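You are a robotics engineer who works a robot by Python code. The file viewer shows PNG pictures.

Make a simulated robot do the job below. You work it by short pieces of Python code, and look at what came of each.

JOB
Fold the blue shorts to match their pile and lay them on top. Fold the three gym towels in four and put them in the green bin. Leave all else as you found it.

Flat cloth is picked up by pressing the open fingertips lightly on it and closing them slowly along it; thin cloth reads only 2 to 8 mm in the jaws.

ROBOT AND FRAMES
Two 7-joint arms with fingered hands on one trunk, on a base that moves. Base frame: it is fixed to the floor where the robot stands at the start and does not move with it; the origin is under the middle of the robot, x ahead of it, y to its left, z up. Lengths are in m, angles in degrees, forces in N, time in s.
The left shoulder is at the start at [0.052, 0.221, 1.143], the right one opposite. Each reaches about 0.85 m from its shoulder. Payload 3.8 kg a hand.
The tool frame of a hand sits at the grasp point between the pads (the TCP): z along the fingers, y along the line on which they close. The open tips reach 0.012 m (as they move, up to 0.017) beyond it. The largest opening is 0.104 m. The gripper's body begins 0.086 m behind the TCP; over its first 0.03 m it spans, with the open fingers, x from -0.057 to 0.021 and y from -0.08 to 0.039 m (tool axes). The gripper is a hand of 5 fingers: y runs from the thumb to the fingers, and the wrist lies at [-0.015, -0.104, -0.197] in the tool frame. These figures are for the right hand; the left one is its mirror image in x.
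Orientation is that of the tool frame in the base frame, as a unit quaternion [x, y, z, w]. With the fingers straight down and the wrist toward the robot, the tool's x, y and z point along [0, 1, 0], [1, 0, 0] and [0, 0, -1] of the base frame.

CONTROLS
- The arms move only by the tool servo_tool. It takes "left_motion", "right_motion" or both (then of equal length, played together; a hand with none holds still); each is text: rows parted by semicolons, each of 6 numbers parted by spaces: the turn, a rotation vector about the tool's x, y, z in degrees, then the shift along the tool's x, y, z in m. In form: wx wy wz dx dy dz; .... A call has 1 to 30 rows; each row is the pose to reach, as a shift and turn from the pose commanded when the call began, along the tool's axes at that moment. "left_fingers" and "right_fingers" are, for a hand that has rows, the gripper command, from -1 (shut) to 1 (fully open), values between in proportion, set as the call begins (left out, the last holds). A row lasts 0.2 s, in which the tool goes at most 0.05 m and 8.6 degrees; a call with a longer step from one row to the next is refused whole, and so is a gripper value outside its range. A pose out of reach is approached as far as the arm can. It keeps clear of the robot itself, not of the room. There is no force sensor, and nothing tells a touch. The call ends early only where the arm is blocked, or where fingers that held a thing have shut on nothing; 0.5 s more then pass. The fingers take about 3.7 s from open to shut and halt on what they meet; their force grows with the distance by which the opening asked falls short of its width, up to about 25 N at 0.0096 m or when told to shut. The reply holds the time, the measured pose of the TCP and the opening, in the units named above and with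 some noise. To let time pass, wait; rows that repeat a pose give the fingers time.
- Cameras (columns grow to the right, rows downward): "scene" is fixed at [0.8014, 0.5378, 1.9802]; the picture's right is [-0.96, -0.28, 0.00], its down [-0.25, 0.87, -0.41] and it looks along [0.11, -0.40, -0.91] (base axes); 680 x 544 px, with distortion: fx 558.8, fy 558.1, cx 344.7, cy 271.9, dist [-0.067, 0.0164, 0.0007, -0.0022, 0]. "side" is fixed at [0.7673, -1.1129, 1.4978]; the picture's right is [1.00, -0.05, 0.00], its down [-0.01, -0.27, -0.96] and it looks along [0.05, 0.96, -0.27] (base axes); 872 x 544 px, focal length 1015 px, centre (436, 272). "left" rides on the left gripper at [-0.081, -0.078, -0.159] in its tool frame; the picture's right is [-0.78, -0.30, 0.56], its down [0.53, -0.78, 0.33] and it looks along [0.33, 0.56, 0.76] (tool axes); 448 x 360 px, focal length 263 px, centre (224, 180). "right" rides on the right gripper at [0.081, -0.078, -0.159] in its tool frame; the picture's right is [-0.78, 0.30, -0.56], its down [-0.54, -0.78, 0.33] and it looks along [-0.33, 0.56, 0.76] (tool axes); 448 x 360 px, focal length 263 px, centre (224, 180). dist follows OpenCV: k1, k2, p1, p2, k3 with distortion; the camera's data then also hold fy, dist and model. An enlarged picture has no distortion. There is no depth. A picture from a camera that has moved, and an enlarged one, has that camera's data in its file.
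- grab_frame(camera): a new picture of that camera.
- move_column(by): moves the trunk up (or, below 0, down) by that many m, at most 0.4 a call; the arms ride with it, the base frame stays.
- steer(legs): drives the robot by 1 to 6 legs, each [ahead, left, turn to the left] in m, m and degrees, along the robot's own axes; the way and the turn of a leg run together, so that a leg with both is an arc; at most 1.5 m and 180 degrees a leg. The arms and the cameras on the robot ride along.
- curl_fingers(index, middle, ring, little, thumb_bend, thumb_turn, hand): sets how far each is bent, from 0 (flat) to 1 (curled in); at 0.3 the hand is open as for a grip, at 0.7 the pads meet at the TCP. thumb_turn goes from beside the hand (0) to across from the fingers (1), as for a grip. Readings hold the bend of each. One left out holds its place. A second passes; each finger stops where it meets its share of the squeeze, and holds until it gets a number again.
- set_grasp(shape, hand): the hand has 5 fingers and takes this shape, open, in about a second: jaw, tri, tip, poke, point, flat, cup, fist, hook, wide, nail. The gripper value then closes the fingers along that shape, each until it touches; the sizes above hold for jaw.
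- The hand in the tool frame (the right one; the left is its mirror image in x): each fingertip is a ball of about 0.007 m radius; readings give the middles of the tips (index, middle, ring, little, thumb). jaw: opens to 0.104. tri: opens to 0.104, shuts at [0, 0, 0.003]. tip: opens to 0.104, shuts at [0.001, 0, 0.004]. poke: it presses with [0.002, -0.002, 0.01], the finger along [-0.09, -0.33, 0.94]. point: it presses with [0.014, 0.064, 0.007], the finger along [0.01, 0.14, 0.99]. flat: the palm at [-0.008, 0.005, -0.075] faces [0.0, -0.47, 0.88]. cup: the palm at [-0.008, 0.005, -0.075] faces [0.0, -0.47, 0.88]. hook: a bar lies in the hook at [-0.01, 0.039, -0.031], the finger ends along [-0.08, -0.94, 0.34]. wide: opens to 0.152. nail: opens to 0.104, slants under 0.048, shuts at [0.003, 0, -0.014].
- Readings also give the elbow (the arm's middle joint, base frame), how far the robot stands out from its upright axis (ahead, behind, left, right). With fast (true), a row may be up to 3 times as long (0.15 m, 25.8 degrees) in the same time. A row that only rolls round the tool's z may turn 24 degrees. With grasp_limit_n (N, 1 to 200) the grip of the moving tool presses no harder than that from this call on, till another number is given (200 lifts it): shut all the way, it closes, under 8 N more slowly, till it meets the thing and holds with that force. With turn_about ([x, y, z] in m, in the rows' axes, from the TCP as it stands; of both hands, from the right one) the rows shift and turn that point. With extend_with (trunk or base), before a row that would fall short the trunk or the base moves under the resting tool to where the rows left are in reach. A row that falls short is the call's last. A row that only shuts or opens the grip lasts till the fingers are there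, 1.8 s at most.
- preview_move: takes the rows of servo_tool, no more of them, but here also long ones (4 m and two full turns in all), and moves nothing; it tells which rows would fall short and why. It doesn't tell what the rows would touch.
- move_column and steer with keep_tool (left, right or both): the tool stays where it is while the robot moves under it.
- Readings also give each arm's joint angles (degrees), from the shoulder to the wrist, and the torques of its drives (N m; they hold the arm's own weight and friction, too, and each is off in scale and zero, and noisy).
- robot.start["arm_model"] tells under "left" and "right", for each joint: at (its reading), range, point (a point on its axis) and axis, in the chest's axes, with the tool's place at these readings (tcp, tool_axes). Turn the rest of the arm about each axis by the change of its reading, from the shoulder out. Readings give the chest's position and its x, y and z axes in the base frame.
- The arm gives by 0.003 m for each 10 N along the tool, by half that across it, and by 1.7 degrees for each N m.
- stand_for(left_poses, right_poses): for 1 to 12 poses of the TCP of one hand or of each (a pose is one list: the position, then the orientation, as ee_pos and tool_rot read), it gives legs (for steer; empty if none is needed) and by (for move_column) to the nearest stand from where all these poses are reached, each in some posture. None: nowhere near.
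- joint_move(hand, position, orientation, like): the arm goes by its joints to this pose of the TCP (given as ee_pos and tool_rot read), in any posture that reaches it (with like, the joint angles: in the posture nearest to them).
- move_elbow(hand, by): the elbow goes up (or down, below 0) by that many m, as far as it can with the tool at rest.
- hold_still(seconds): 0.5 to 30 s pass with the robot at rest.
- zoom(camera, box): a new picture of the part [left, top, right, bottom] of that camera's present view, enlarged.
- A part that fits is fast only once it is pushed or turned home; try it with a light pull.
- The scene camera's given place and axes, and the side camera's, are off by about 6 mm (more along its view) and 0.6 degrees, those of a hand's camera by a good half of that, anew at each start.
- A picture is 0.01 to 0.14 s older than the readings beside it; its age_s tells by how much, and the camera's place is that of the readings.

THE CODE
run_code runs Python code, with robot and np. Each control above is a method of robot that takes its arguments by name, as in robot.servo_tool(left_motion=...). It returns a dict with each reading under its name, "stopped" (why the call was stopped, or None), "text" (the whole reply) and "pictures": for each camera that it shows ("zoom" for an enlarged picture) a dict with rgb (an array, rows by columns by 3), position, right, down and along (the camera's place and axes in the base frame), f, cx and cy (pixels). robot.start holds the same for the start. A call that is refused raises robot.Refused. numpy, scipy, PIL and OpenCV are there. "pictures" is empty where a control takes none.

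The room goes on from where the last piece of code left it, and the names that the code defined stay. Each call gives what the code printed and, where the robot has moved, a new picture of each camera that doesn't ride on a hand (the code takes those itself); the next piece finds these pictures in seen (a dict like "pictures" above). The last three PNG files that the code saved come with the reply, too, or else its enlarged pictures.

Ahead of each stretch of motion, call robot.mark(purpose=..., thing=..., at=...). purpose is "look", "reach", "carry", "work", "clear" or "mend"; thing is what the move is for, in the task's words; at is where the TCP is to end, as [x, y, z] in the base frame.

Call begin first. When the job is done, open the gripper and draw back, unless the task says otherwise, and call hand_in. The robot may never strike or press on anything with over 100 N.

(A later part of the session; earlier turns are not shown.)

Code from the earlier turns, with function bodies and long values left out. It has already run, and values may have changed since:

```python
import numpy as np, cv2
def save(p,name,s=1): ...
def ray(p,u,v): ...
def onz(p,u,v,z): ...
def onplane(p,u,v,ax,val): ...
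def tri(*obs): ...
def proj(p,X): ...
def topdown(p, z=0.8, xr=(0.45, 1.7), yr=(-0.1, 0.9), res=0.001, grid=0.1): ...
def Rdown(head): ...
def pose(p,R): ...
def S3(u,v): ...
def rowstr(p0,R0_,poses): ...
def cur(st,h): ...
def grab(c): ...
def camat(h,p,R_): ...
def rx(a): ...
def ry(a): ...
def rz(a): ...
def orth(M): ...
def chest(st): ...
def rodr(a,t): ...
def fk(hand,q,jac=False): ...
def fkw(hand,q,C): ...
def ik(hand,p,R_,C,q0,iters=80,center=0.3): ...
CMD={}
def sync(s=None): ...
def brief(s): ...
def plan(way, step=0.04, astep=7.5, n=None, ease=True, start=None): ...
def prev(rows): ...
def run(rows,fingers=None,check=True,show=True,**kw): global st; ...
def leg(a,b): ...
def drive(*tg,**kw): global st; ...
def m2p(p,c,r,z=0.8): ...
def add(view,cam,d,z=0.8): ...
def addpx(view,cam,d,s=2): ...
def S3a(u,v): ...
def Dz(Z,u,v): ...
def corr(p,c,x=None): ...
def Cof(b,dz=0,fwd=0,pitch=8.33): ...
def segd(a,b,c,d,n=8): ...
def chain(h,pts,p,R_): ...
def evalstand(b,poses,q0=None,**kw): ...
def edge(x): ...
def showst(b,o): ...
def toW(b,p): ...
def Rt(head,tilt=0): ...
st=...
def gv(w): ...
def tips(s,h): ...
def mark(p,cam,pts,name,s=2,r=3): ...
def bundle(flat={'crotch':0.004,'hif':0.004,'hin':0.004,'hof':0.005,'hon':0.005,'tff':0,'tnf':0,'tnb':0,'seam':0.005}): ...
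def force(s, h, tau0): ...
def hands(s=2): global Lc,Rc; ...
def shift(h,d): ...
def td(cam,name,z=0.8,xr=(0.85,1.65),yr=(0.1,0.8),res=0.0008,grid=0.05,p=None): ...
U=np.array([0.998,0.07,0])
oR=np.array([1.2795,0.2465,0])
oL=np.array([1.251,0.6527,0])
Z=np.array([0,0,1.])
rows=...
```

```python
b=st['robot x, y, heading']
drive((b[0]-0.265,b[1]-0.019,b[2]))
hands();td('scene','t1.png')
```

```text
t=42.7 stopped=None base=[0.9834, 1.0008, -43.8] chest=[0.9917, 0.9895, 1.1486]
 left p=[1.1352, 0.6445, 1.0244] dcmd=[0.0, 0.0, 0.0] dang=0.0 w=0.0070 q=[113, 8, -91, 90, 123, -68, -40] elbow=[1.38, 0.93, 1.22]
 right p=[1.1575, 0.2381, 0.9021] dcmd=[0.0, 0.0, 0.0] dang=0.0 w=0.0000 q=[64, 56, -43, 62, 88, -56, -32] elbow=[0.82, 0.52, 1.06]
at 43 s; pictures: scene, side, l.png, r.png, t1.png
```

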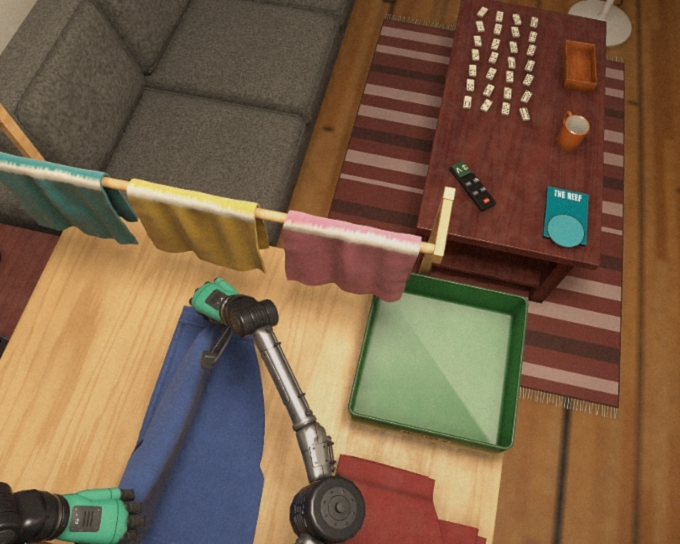

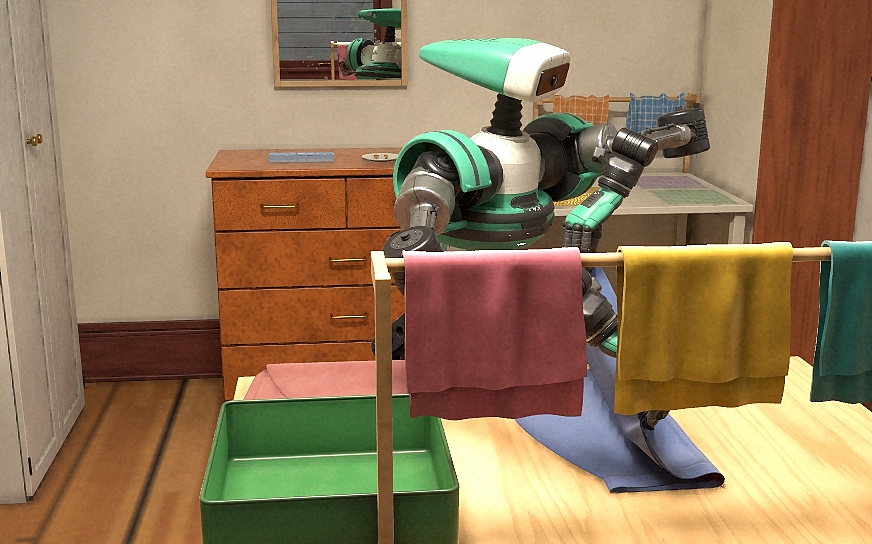

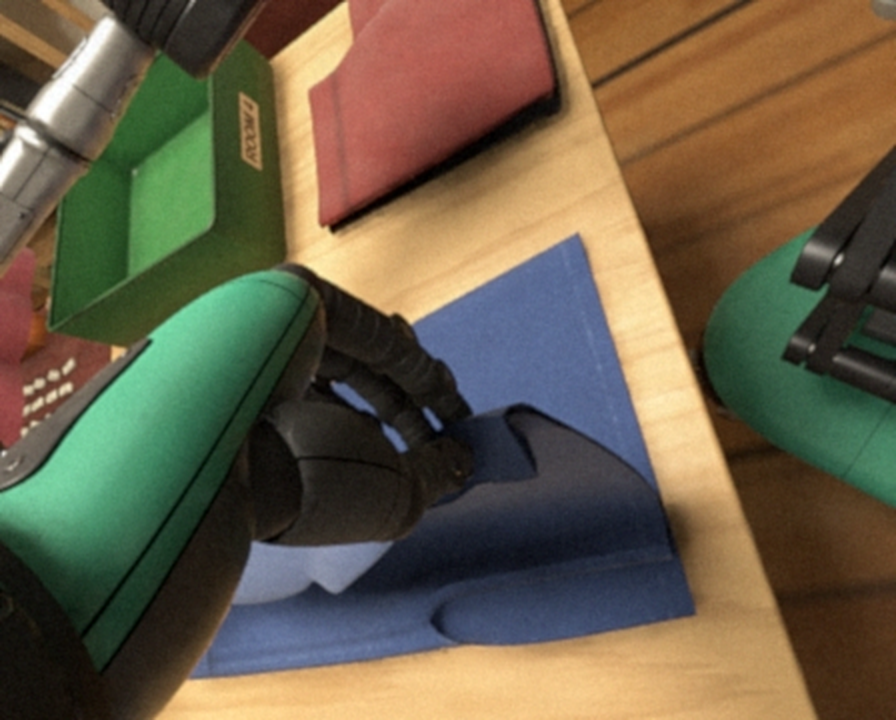

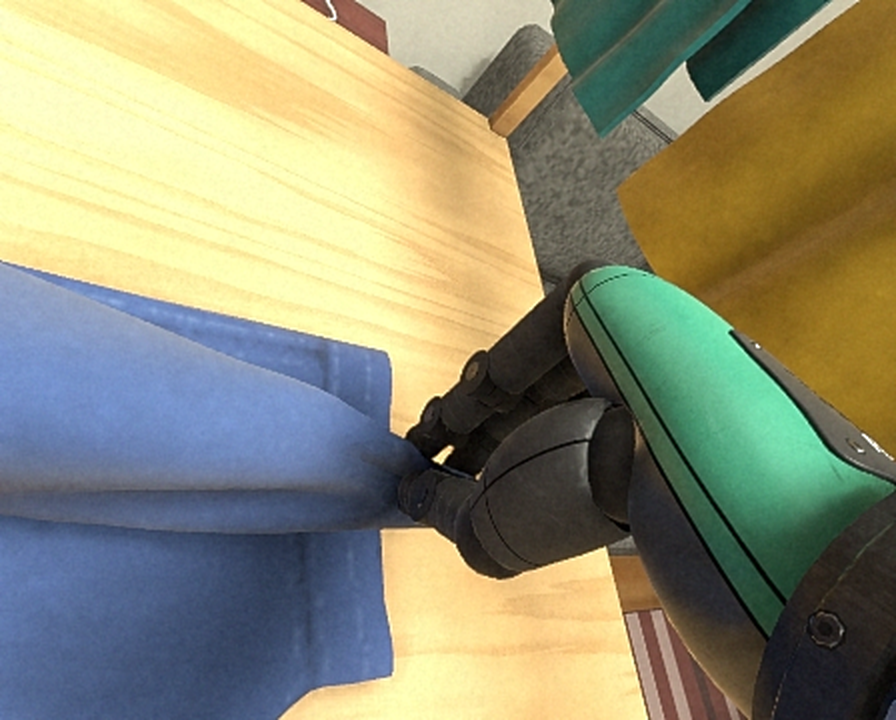

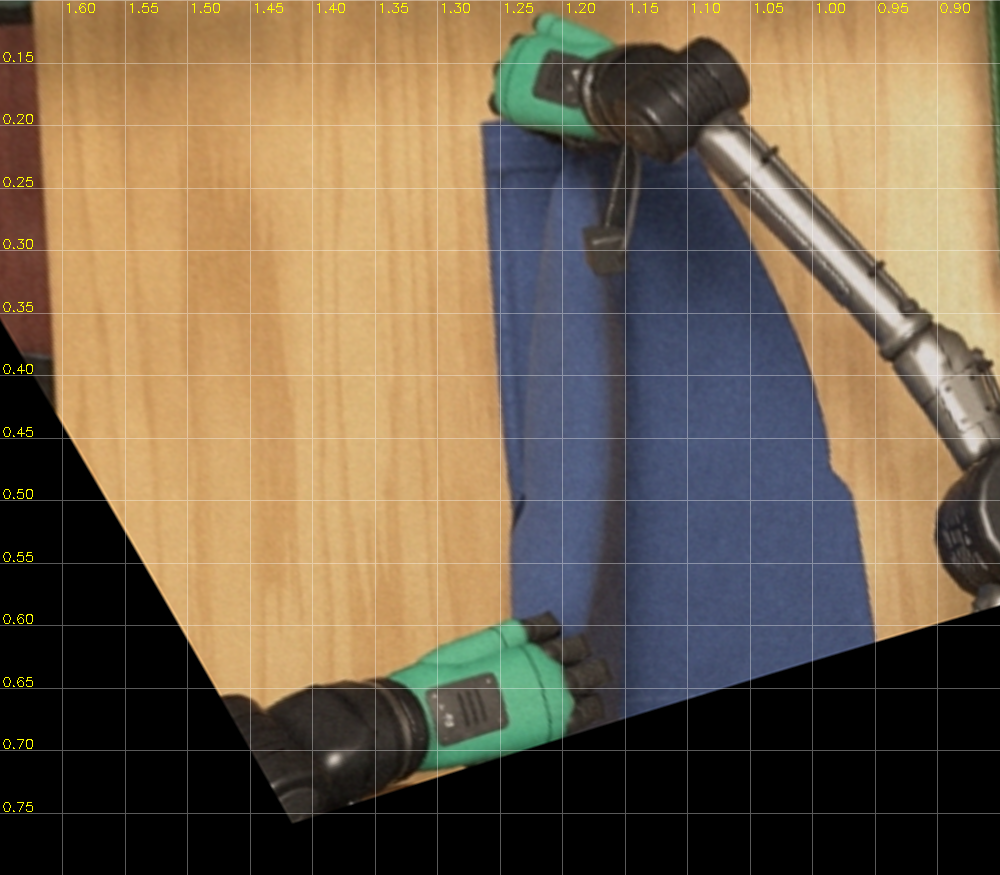

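```python
def at(p,cam,u,v,z=0.8,s=2): return onz(corr(p,cam),u/s,v/s,z).round(4)
print('waist corner',at(Rc,'right',393,675,0.805),'band',at(Rc,'right',312,690,0.803),'fold at waist',at(Rc,'right',388,353,0.81))
print('hem outer',at(Lc,'left',580,233),'hem inner',at(Lc,'left',693,612),'top inner',at(Lc,'left',670,556,0.805),'crotch',at(Lc,'left',431,620,0.808))
z=robot.zoom(camera='side',box=[540,330,780,510])['pictures']['zoom'];save(z,'z1.png')
```

```text
waist corner [1.0911 0.1972 0.805 ] band [1.0881 0.2361 0.803 ] fold at waist [1.2619 0.2009 0.81  ]
hem outer [0.9405 0.6628 0.8   ] hem inner [1.2231 0.6767 0.8   ] top inner [1.1889 0.672  0.805 ] crotch [1.2188 0.4853 0.808 ]
at 43 s; pictures: z1.png
```

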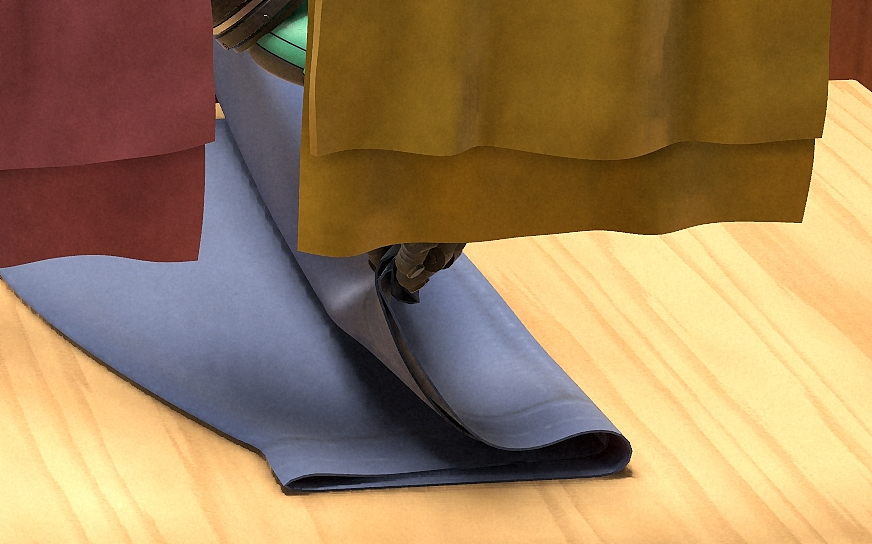

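```python
U=np.array([0.9985,0.054,0]);oR=np.array([1.283,0.243,0]);oL=np.array([1.259,0.647,0])
def PR(u,h,R_): return (oR+U*(u+0.008)+Z*(0.804+h),R_)
def PL(u,h,R_): return (oL+U*(u+0.009)+Z*(0.804+h),R_)
rows=plan({'left':[PL(-0.085,0.262,Rt(-163,-8)),PL(-0.025,0.272,Rt(-163,-8))],
           'right':[PR(-0.08,0.158,Rt(-24,8)),PR(-0.012,0.178,Rt(-28,8))]},step=0.03)
print(prev(rows))
robot.mark(purpose='mend',thing='blue shorts',at=[float(v) for v in rows['right'][-1][0]])
run(rows)
hands();z=robot.zoom(camera='side',box=[540,330,780,510])['pictures']['zoom'];save(z,'z1.png')
```

```text
every row is in reach
t=45.0 stopped=None base=[0.9835, 1.0008, -43.8] chest=[0.9926, 0.9894, 1.1478]
 left p=[1.2437, 0.6463, 1.0759] dcmd=[0.7, 0.2, -0.1] dang=0.3 w=0.0070 q=[114, 15, -87, 81, 127, -82, -52] elbow=[1.41, 0.96, 1.22]
 right p=[1.2801, 0.2428, 0.9816] dcmd=[1.1, 0.0, -0.4] dang=0.2 w=0.0000 q=[83, 38, -50, 50, 70, -60, -14] elbow=[0.93, 0.52, 1.1]
at 46 s; pictures: scene, side, l.png, r.png, z1.png
```

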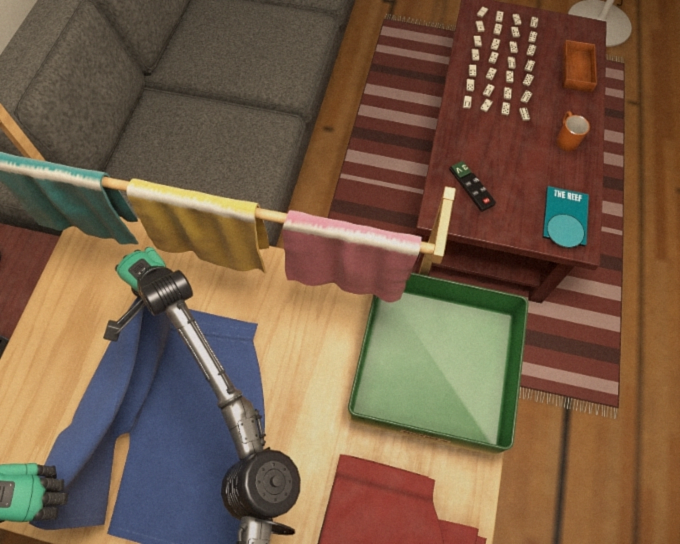

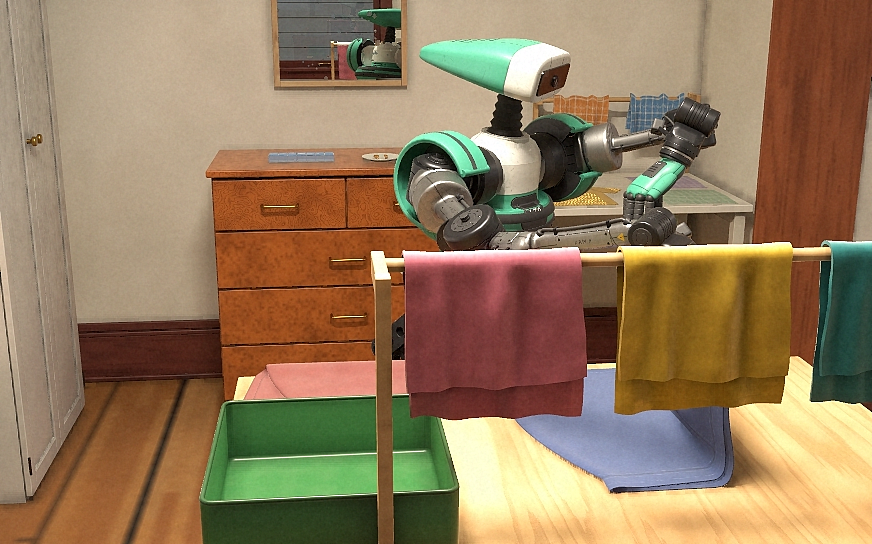

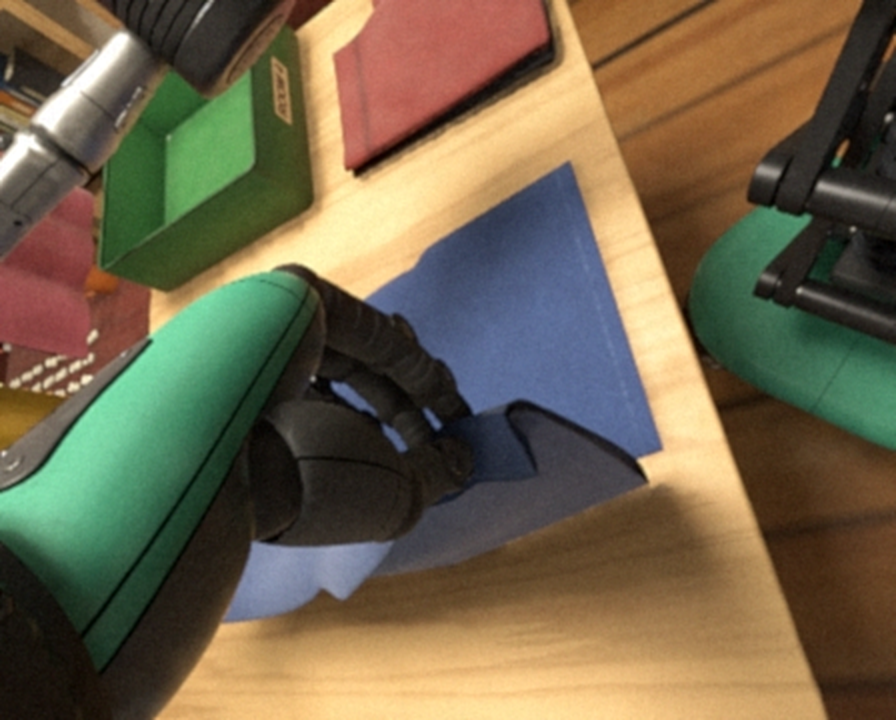

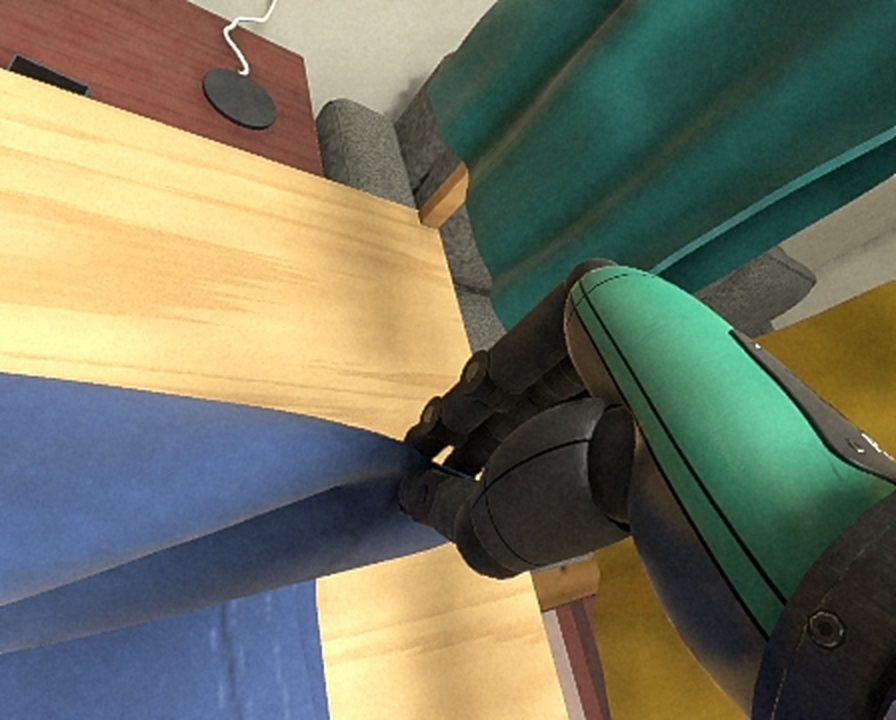

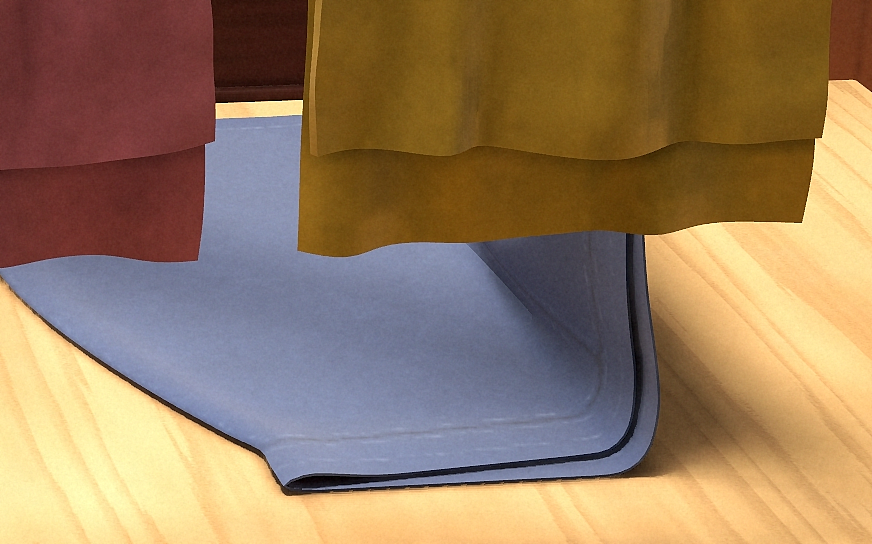

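```python
rows=plan({'left':[PL(-0.036,0.252,Rt(-163,-8)),PL(-0.085,0.208,Rt(-164,-11)),PL(-0.16,0.138,Rt(-165,-16)),PL(-0.235,0.07,Rt(-166,-22)),PL(-0.268,0.04,Rt(-167,-25))],
           'right':[PR(-0.015,0.162,Rt(-27,9)),PR(-0.045,0.136,Rt(-25,12)),PR(-0.098,0.088,Rt(-22,17)),PR(-0.148,0.047,Rt(-18,22)),PR(-0.172,0.032,Rt(-15,25))]},step=0.028)
print(len(rows['left']),prev(rows))
robot.mark(purpose='work',thing='blue shorts',at=[float(v) for v in rows['right'][-1][0]])
run(rows)
hands();z=robot.zoom(camera='side',box=[490,330,780,510])['pictures']['zoom'];save(z,'z1.png')
```

```text
14 every row is in reach
t=50.7 stopped=None base=[0.9835, 1.0008, -43.8] chest=[0.9929, 0.9894, 1.1479]
 left p=[1.0015, 0.6335, 0.844] dcmd=[1.1, 0.5, -0.0] dang=0.3 w=0.0070 q=[84, -23, -93, 74, 82, -79, -26] elbow=[1.26, 0.85, 1.08]
 right p=[1.1205, 0.2342, 0.8356] dcmd=[1.3, 0.1, -0.4] dang=0.2 w=0.0000 q=[41, 56, -25, 59, 115, -46, -67] elbow=[0.79, 0.55, 1.01]
at 51 s; pictures: scene, side, l.png, r.png, z1.png
```

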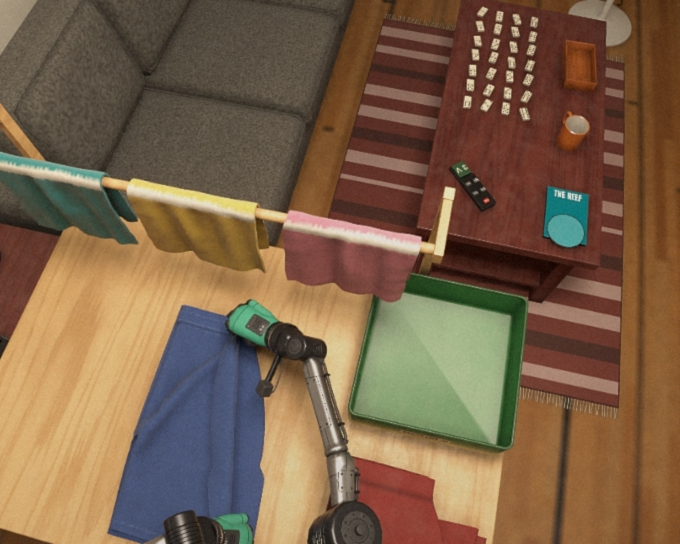

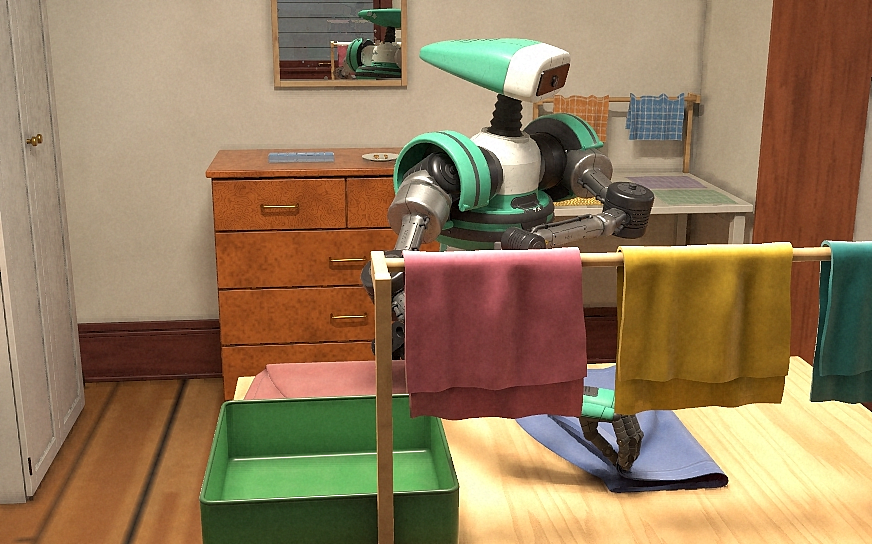

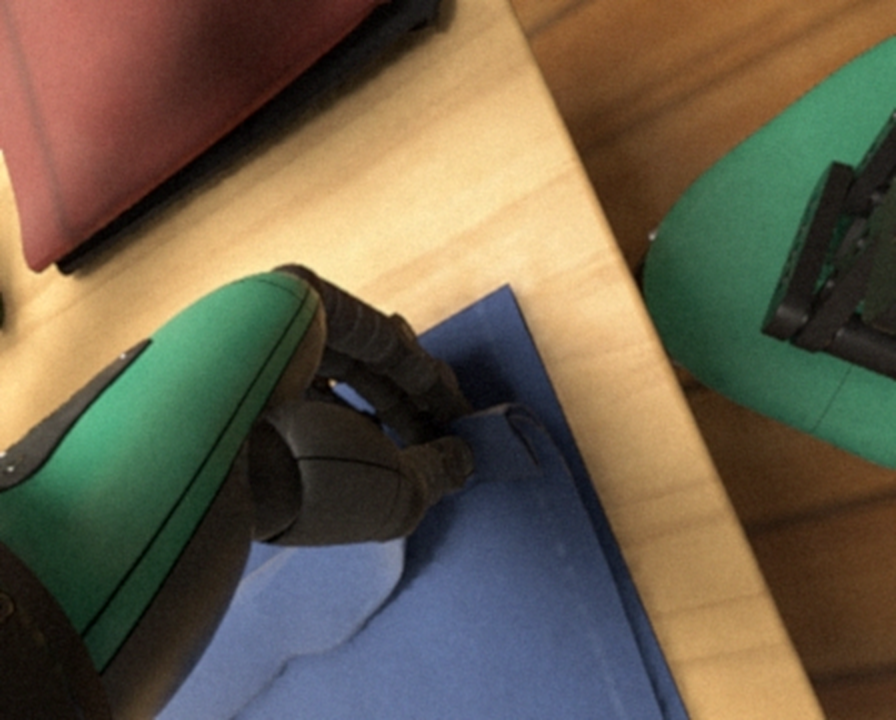

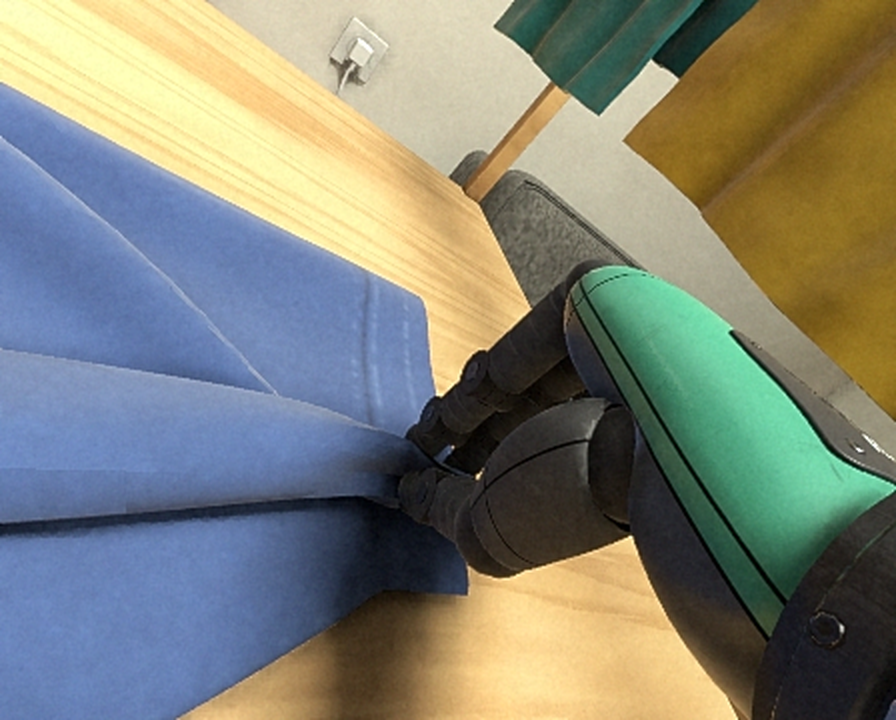

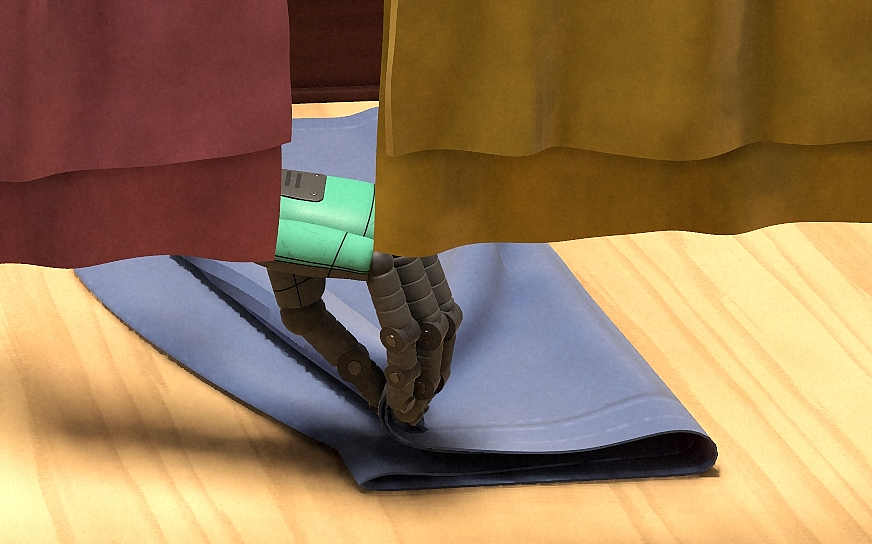

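```python
robot.mark(purpose='clear',thing='blue shorts',at=[1.115,0.234,0.835])
rows={'left':[shift('left',np.array([-0.006,0,-0.008])*t) for t in(0.3,0.6,0.9,1,1,1,1)],'right':[shift('right',np.array([-0.006,0,-0.002])*t) for t in(0.3,0.6,0.9,1,1,1,1)]}
run(rows,fingers={'left':gv(0.04),'right':gv(0.035)},check=False)
hands();td('scene','t1.png')
```

```text
t=52.0 stopped=None base=[0.9835, 1.0008, -43.8] chest=[0.9922, 0.9898, 1.1489]
 left p=[0.999, 0.6337, 0.8385] dcmd=[4.6, 0.7, 2.5] dang=0.6 w=0.0400 q=[81, -23, -92, 74, 79, -80, -26] elbow=[1.25, 0.85, 1.07]
 right p=[1.1149, 0.2338, 0.834] dcmd=[1.7, -0.3, -0.0] dang=0.2 w=0.0359 q=[40, 57, -25, 59, 115, -46, -68] elbow=[0.79, 0.55, 1.01]
at 52 s; pictures: scene, side, l.png, r.png, t1.png
```

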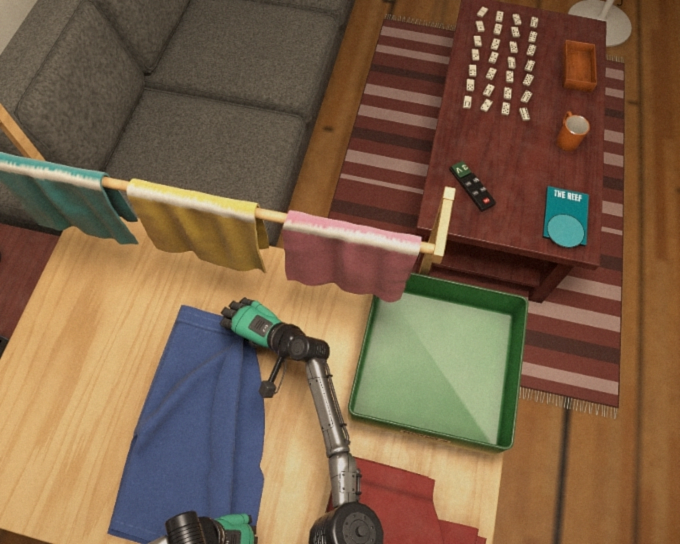

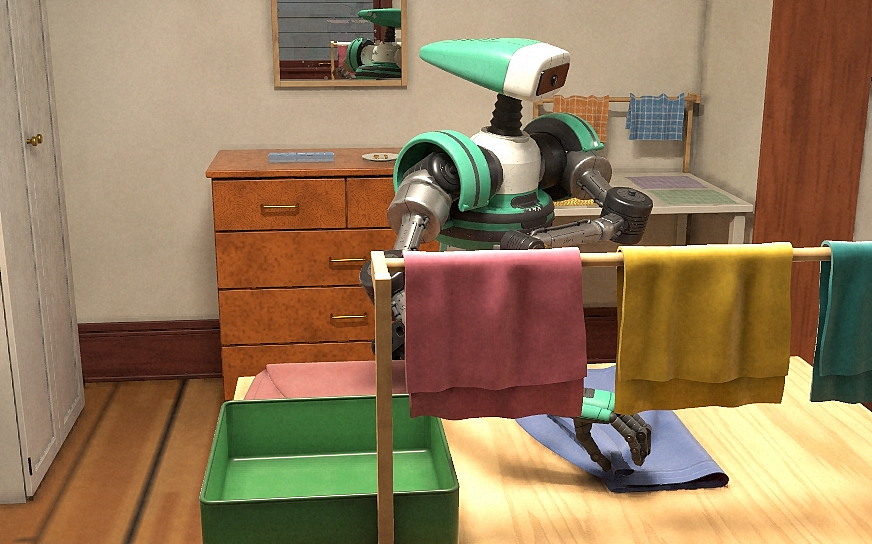

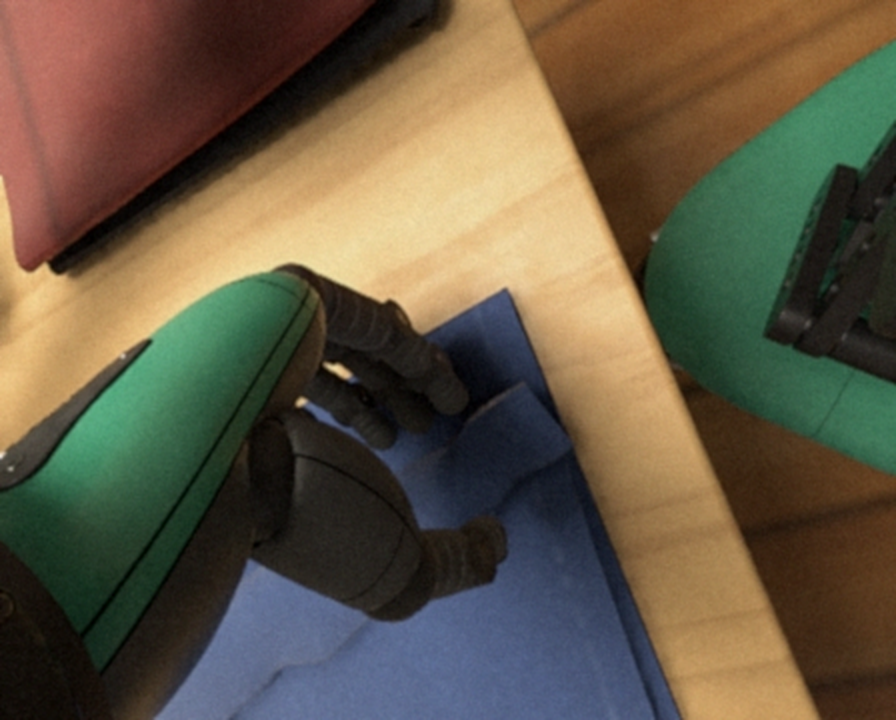

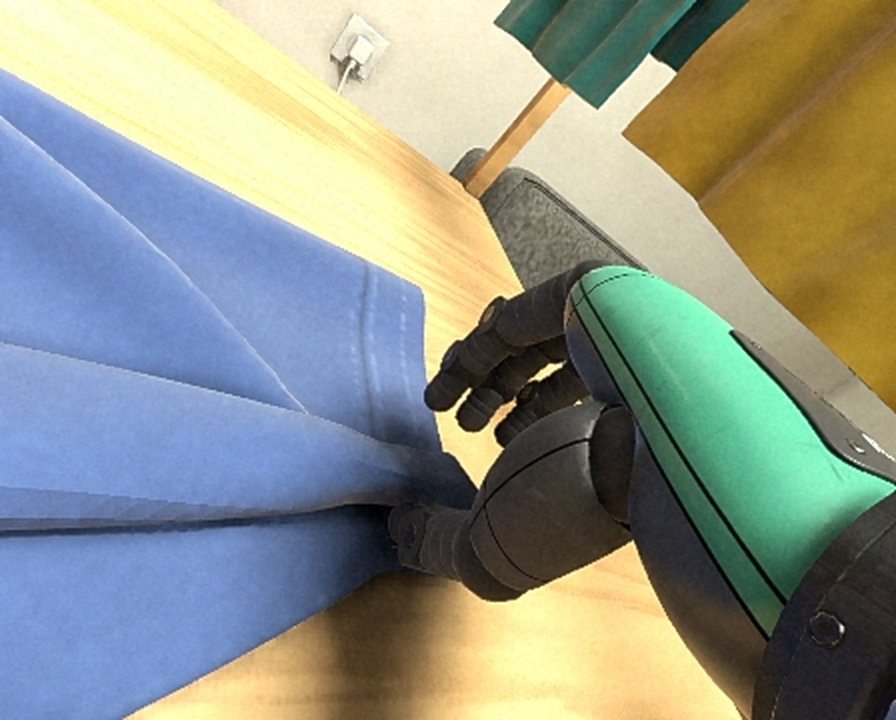

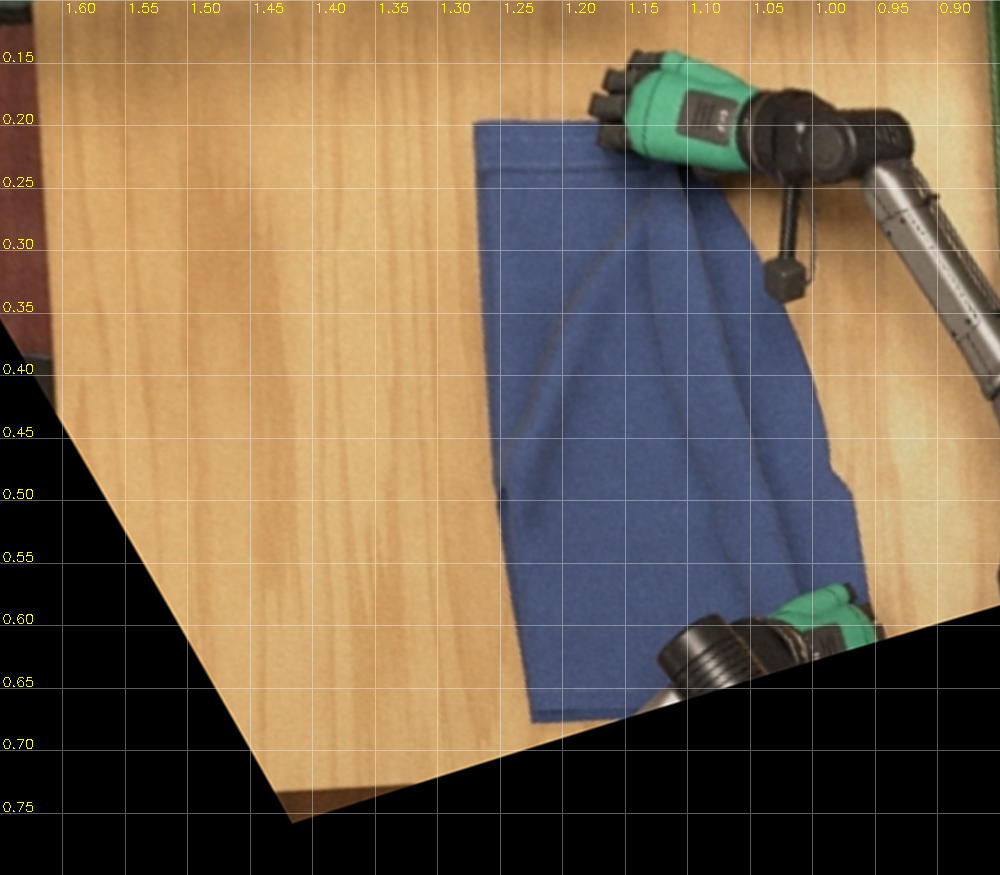

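```python
Zd=robot.zoom(camera='side',box=[510,390,680,500])['pictures']['zoom'];save(Zd,'z1.png')
Sc=robot.zoom(camera='scene',box=[130,320,330,544])['pictures']['zoom']
im=cv2.cvtColor(Sc['rgb'],cv2.COLOR_RGB2LAB);im[...,0]=cv2.createCLAHE(4,(3,3)).apply(im[...,0]);save(cv2.cvtColor(im,cv2.COLOR_LAB2RGB),'z2.png',1.5)
print({k:v for k,v in Sc.items() if k!='rgb'})
# heights at which the hand-camera view of the flap edge agrees with the scene view
for z in(0.80,0.805,0.81,0.815,0.82):
    print(z,'R edge',at(Rc,'right',0,342,z),at(Rc,'right',200,380,z),'R crease',at(Rc,'right',0,528,z),'L edge',at(Lc,'left',288,663,z),at(Lc,'left',570,447,z))
print(tips(st,'left').round(3),tips(st,'right').round(3))
```

```text
{'position': array([0.8014, 0.5378, 1.9802]), 'right': array([-0.9608, -0.2771,  0.    ]), 'down': array([-0.2522,  0.8746, -0.4141]), 'along': array([ 0.1147, -0.3979, -0.9102]), 'f': 1323.8, 'cx': 616.6, 'cy': -114.3, 'age_s': 0.017}
0.8 R edge [1.1356 0.3635 0.8   ] [1.1473 0.3088 0.8   ] R crease [1.0815 0.3444 0.8   ] L edge [1.0768 0.4955 0.8   ] [1.0085 0.6671 0.8   ]
0.805 R edge [1.131  0.3629 0.805 ] [1.1423 0.3101 0.805 ] R crease [1.0788 0.3445 0.805 ] L edge [1.0745 0.5007 0.805 ] [1.0078 0.6681 0.805 ]
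0.81 R edge [1.1265 0.3623 0.81  ] [1.1374 0.3114 0.81  ] R crease [1.0761 0.3446 0.81  ] L edge [1.0722 0.5058 0.81  ] [1.0071 0.6692 0.81  ]
0.815 R edge [1.122  0.3618 0.815 ] [1.1325 0.3127 0.815 ] R crease [1.0735 0.3447 0.815 ] L edge [1.07  0.511 0.815] [1.0064 0.6703 0.815 ]
0.82 R edge [1.1175 0.3612 0.82  ] [1.1276 0.314  0.82  ] R crease [1.0708 0.3448 0.82  ] L edge [1.0677 0.5161 0.82  ] [1.0058 0.6714 0.82  ]
[[0.975 0.634 0.824]
 [0.979 0.618 0.823]
 [0.982 0.601 0.826]
 [0.978 0.585 0.837]
 [1.025 0.64  0.848]] [[1.139 0.234 0.84 ]
 [1.135 0.217 0.84 ]
 [1.131 0.2   0.845]
 [1.122 0.187 0.857]
 [1.092 0.24  0.82 ]]
at 52 s; pictures: z1.png, z2.png
```

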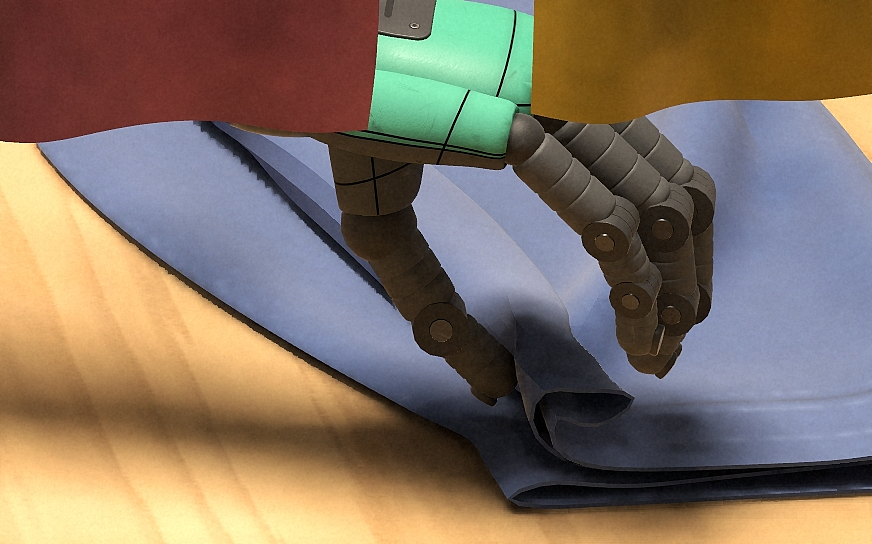

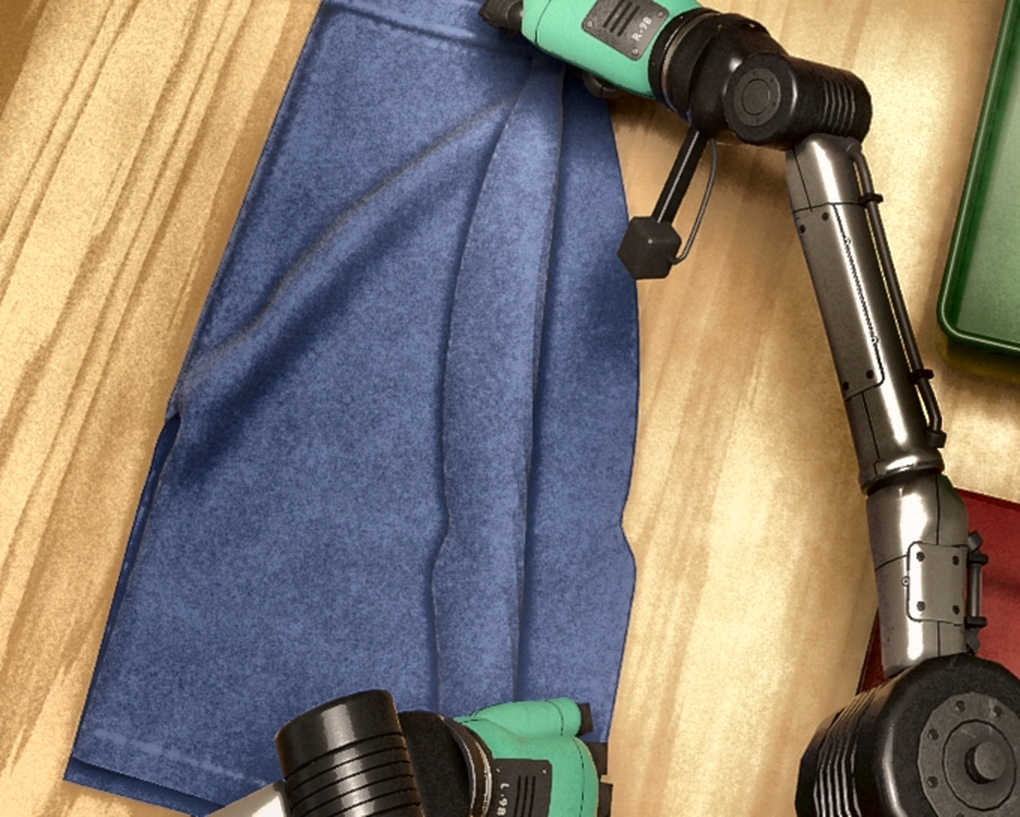

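```python
b=st['robot x, y, heading']
CMD['left']=cur(st,'left')[0]*0+CMD['left'][0],CMD['left'][1]
rr=plan({'right':[([1.112,0.25,0.868],Rt(-15,16)),([1.135,0.39,0.862],Rt(-12,4)),([1.142,0.455,0.826],Rdown(-10))]},step=0.04)['right']
r2=plan({'right':[([1.115,0.46,0.817],Rdown(-10)),([1.05,0.462,0.817],Rdown(-10)),([0.985,0.462,0.817],Rdown(-10)),([0.95,0.462,0.828],Rdown(-10)),([0.935,0.462,0.875],Rdown(-14))]},step=0.02,start={'right':rr[-1]},ease=False)['right']
rr=rr+r2
ll=plan({'left':[([1.03,0.645,0.89],Rt(-160,-18)),([1.22,0.70,0.96],Rt(-110,-5)),(toW(b,[0.48,0.14,0.98]),Rdown(b[2]))]},n=len(rr))['left']
print(len(rr),len(ll))
ll=ll[:len(rr)] if len(ll)>len(rr) else ll
rows={'left':ll,'right':rr};print(prev(rows))
robot.mark(purpose='mend',thing='blue shorts',at=[0.935,0.462,0.875])
run(rows)
hands();td('scene','t1.png')
```

```text
21 21
every row is in reach
t=56.8 stopped=None base=[0.9835, 1.0008, -43.8] chest=[0.9921, 0.9897, 1.1493]
 left p=[1.4316, 0.7731, 0.9822] dcmd=[4.8, 3.5, 2.2] dang=0.4 w=0.0400 q=[89, 58, -74, 127, 57, -86, 67] elbow=[1.46, 1.16, 1.12]
 right p=[0.9366, 0.4625, 0.8754] dcmd=[1.6, 0.5, 0.4] dang=0.4 w=0.0337 q=[47, 122, -69, 125, 133, -26, -52] elbow=[0.63, 0.66, 1.25]
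at 57 s; pictures: scene, side, l.png, r.png, t1.png
```

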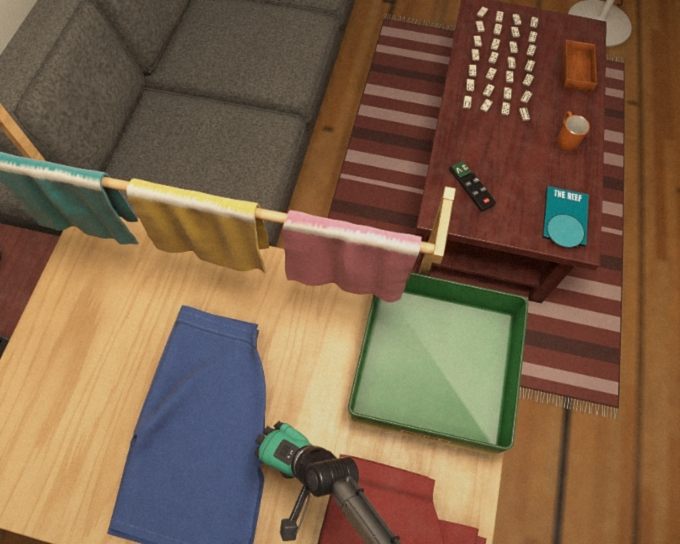

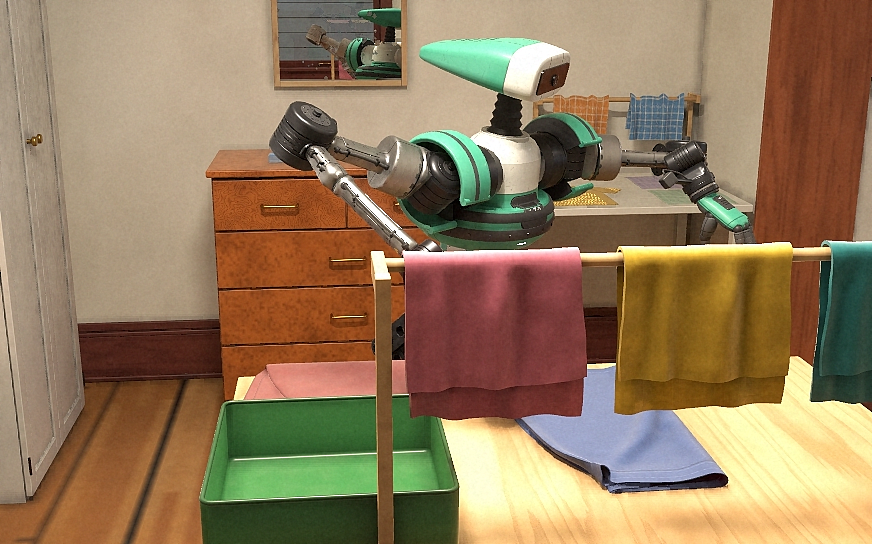

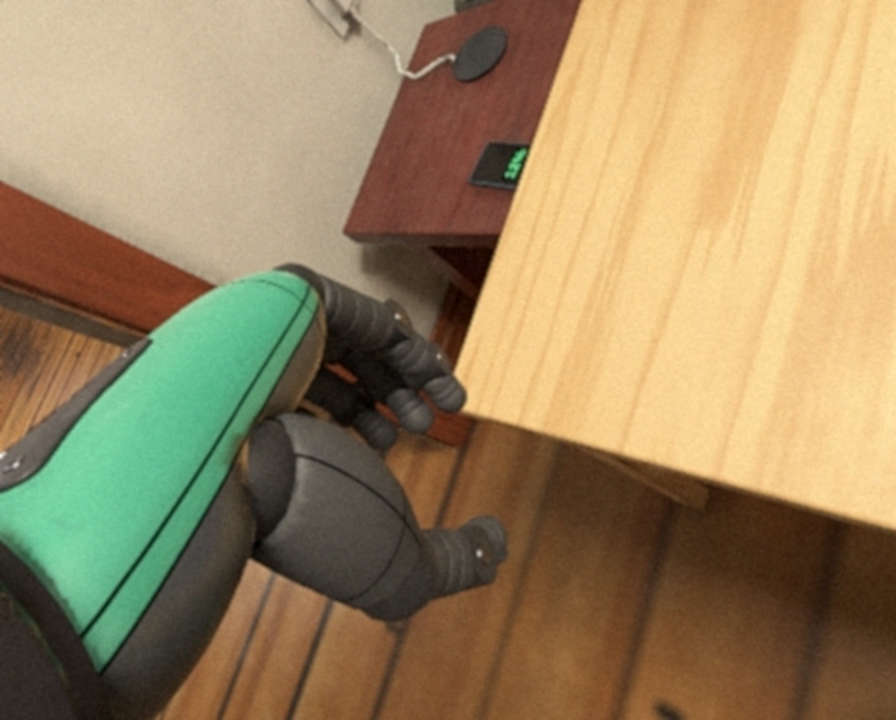

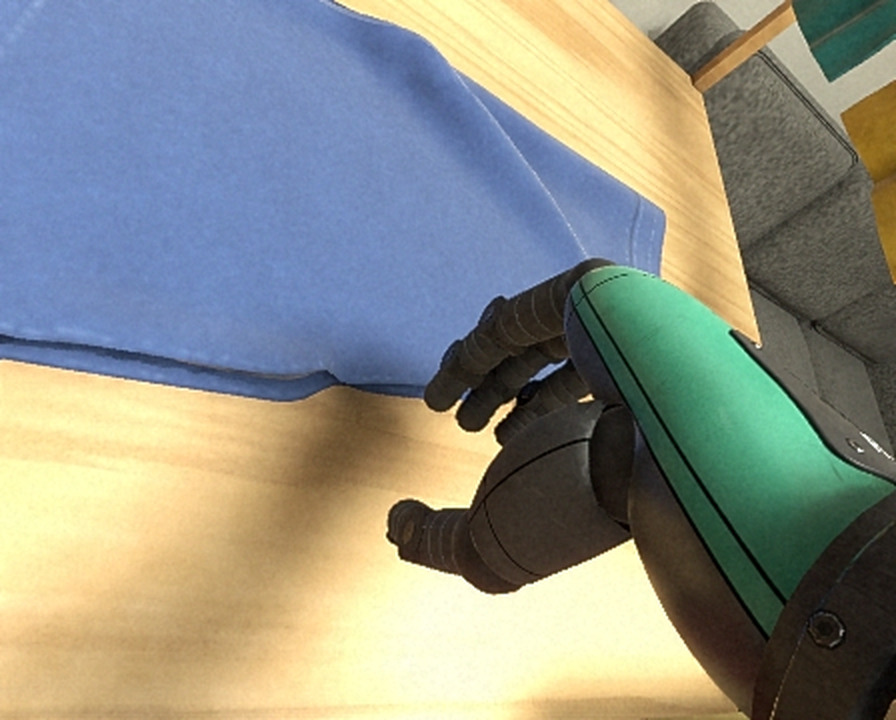

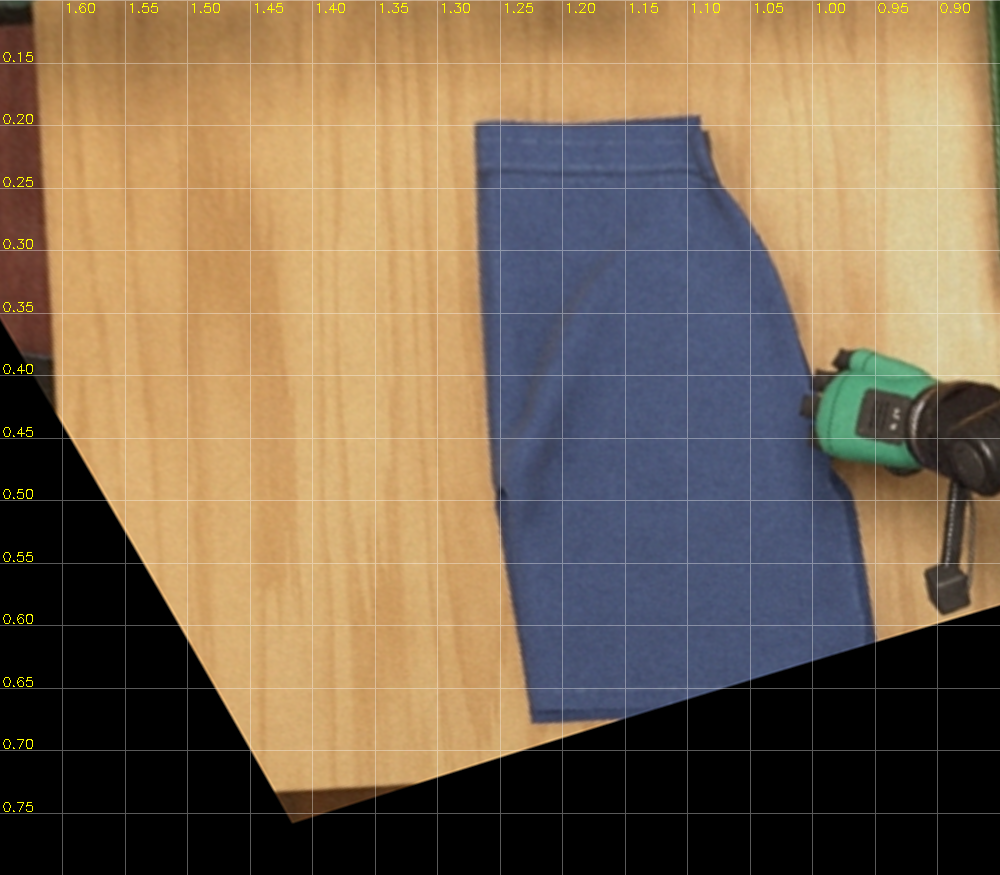

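```python
robot.mark(purpose='reach',thing='blue shorts',at=[1.23,0.465,0.82])
drive((1.085,1.10,-87))
hands();td('left','t1.png',p=Lc,z=0.803)
```

```text
t=59.3 stopped=None base=[1.0838, 1.0971, -87.3] chest=[1.0852, 1.0839, 1.1489]
 left p=[1.2522, 0.624, 0.9817] dcmd=[0.0, 0.0, 0.0] dang=0.0 w=0.0400 q=[89, 57, -74, 127, 57, -86, 68] elbow=[1.55, 0.88, 1.12]
 right p=[0.6801, 0.7417, 0.8748] dcmd=[0.0, 0.0, 0.0] dang=0.0 w=0.0337 q=[47, 122, -69, 125, 133, -26, -52] elbow=[0.6, 1.1, 1.25]
at 59 s; pictures: scene, side, l.png, r.png, t1.png
```

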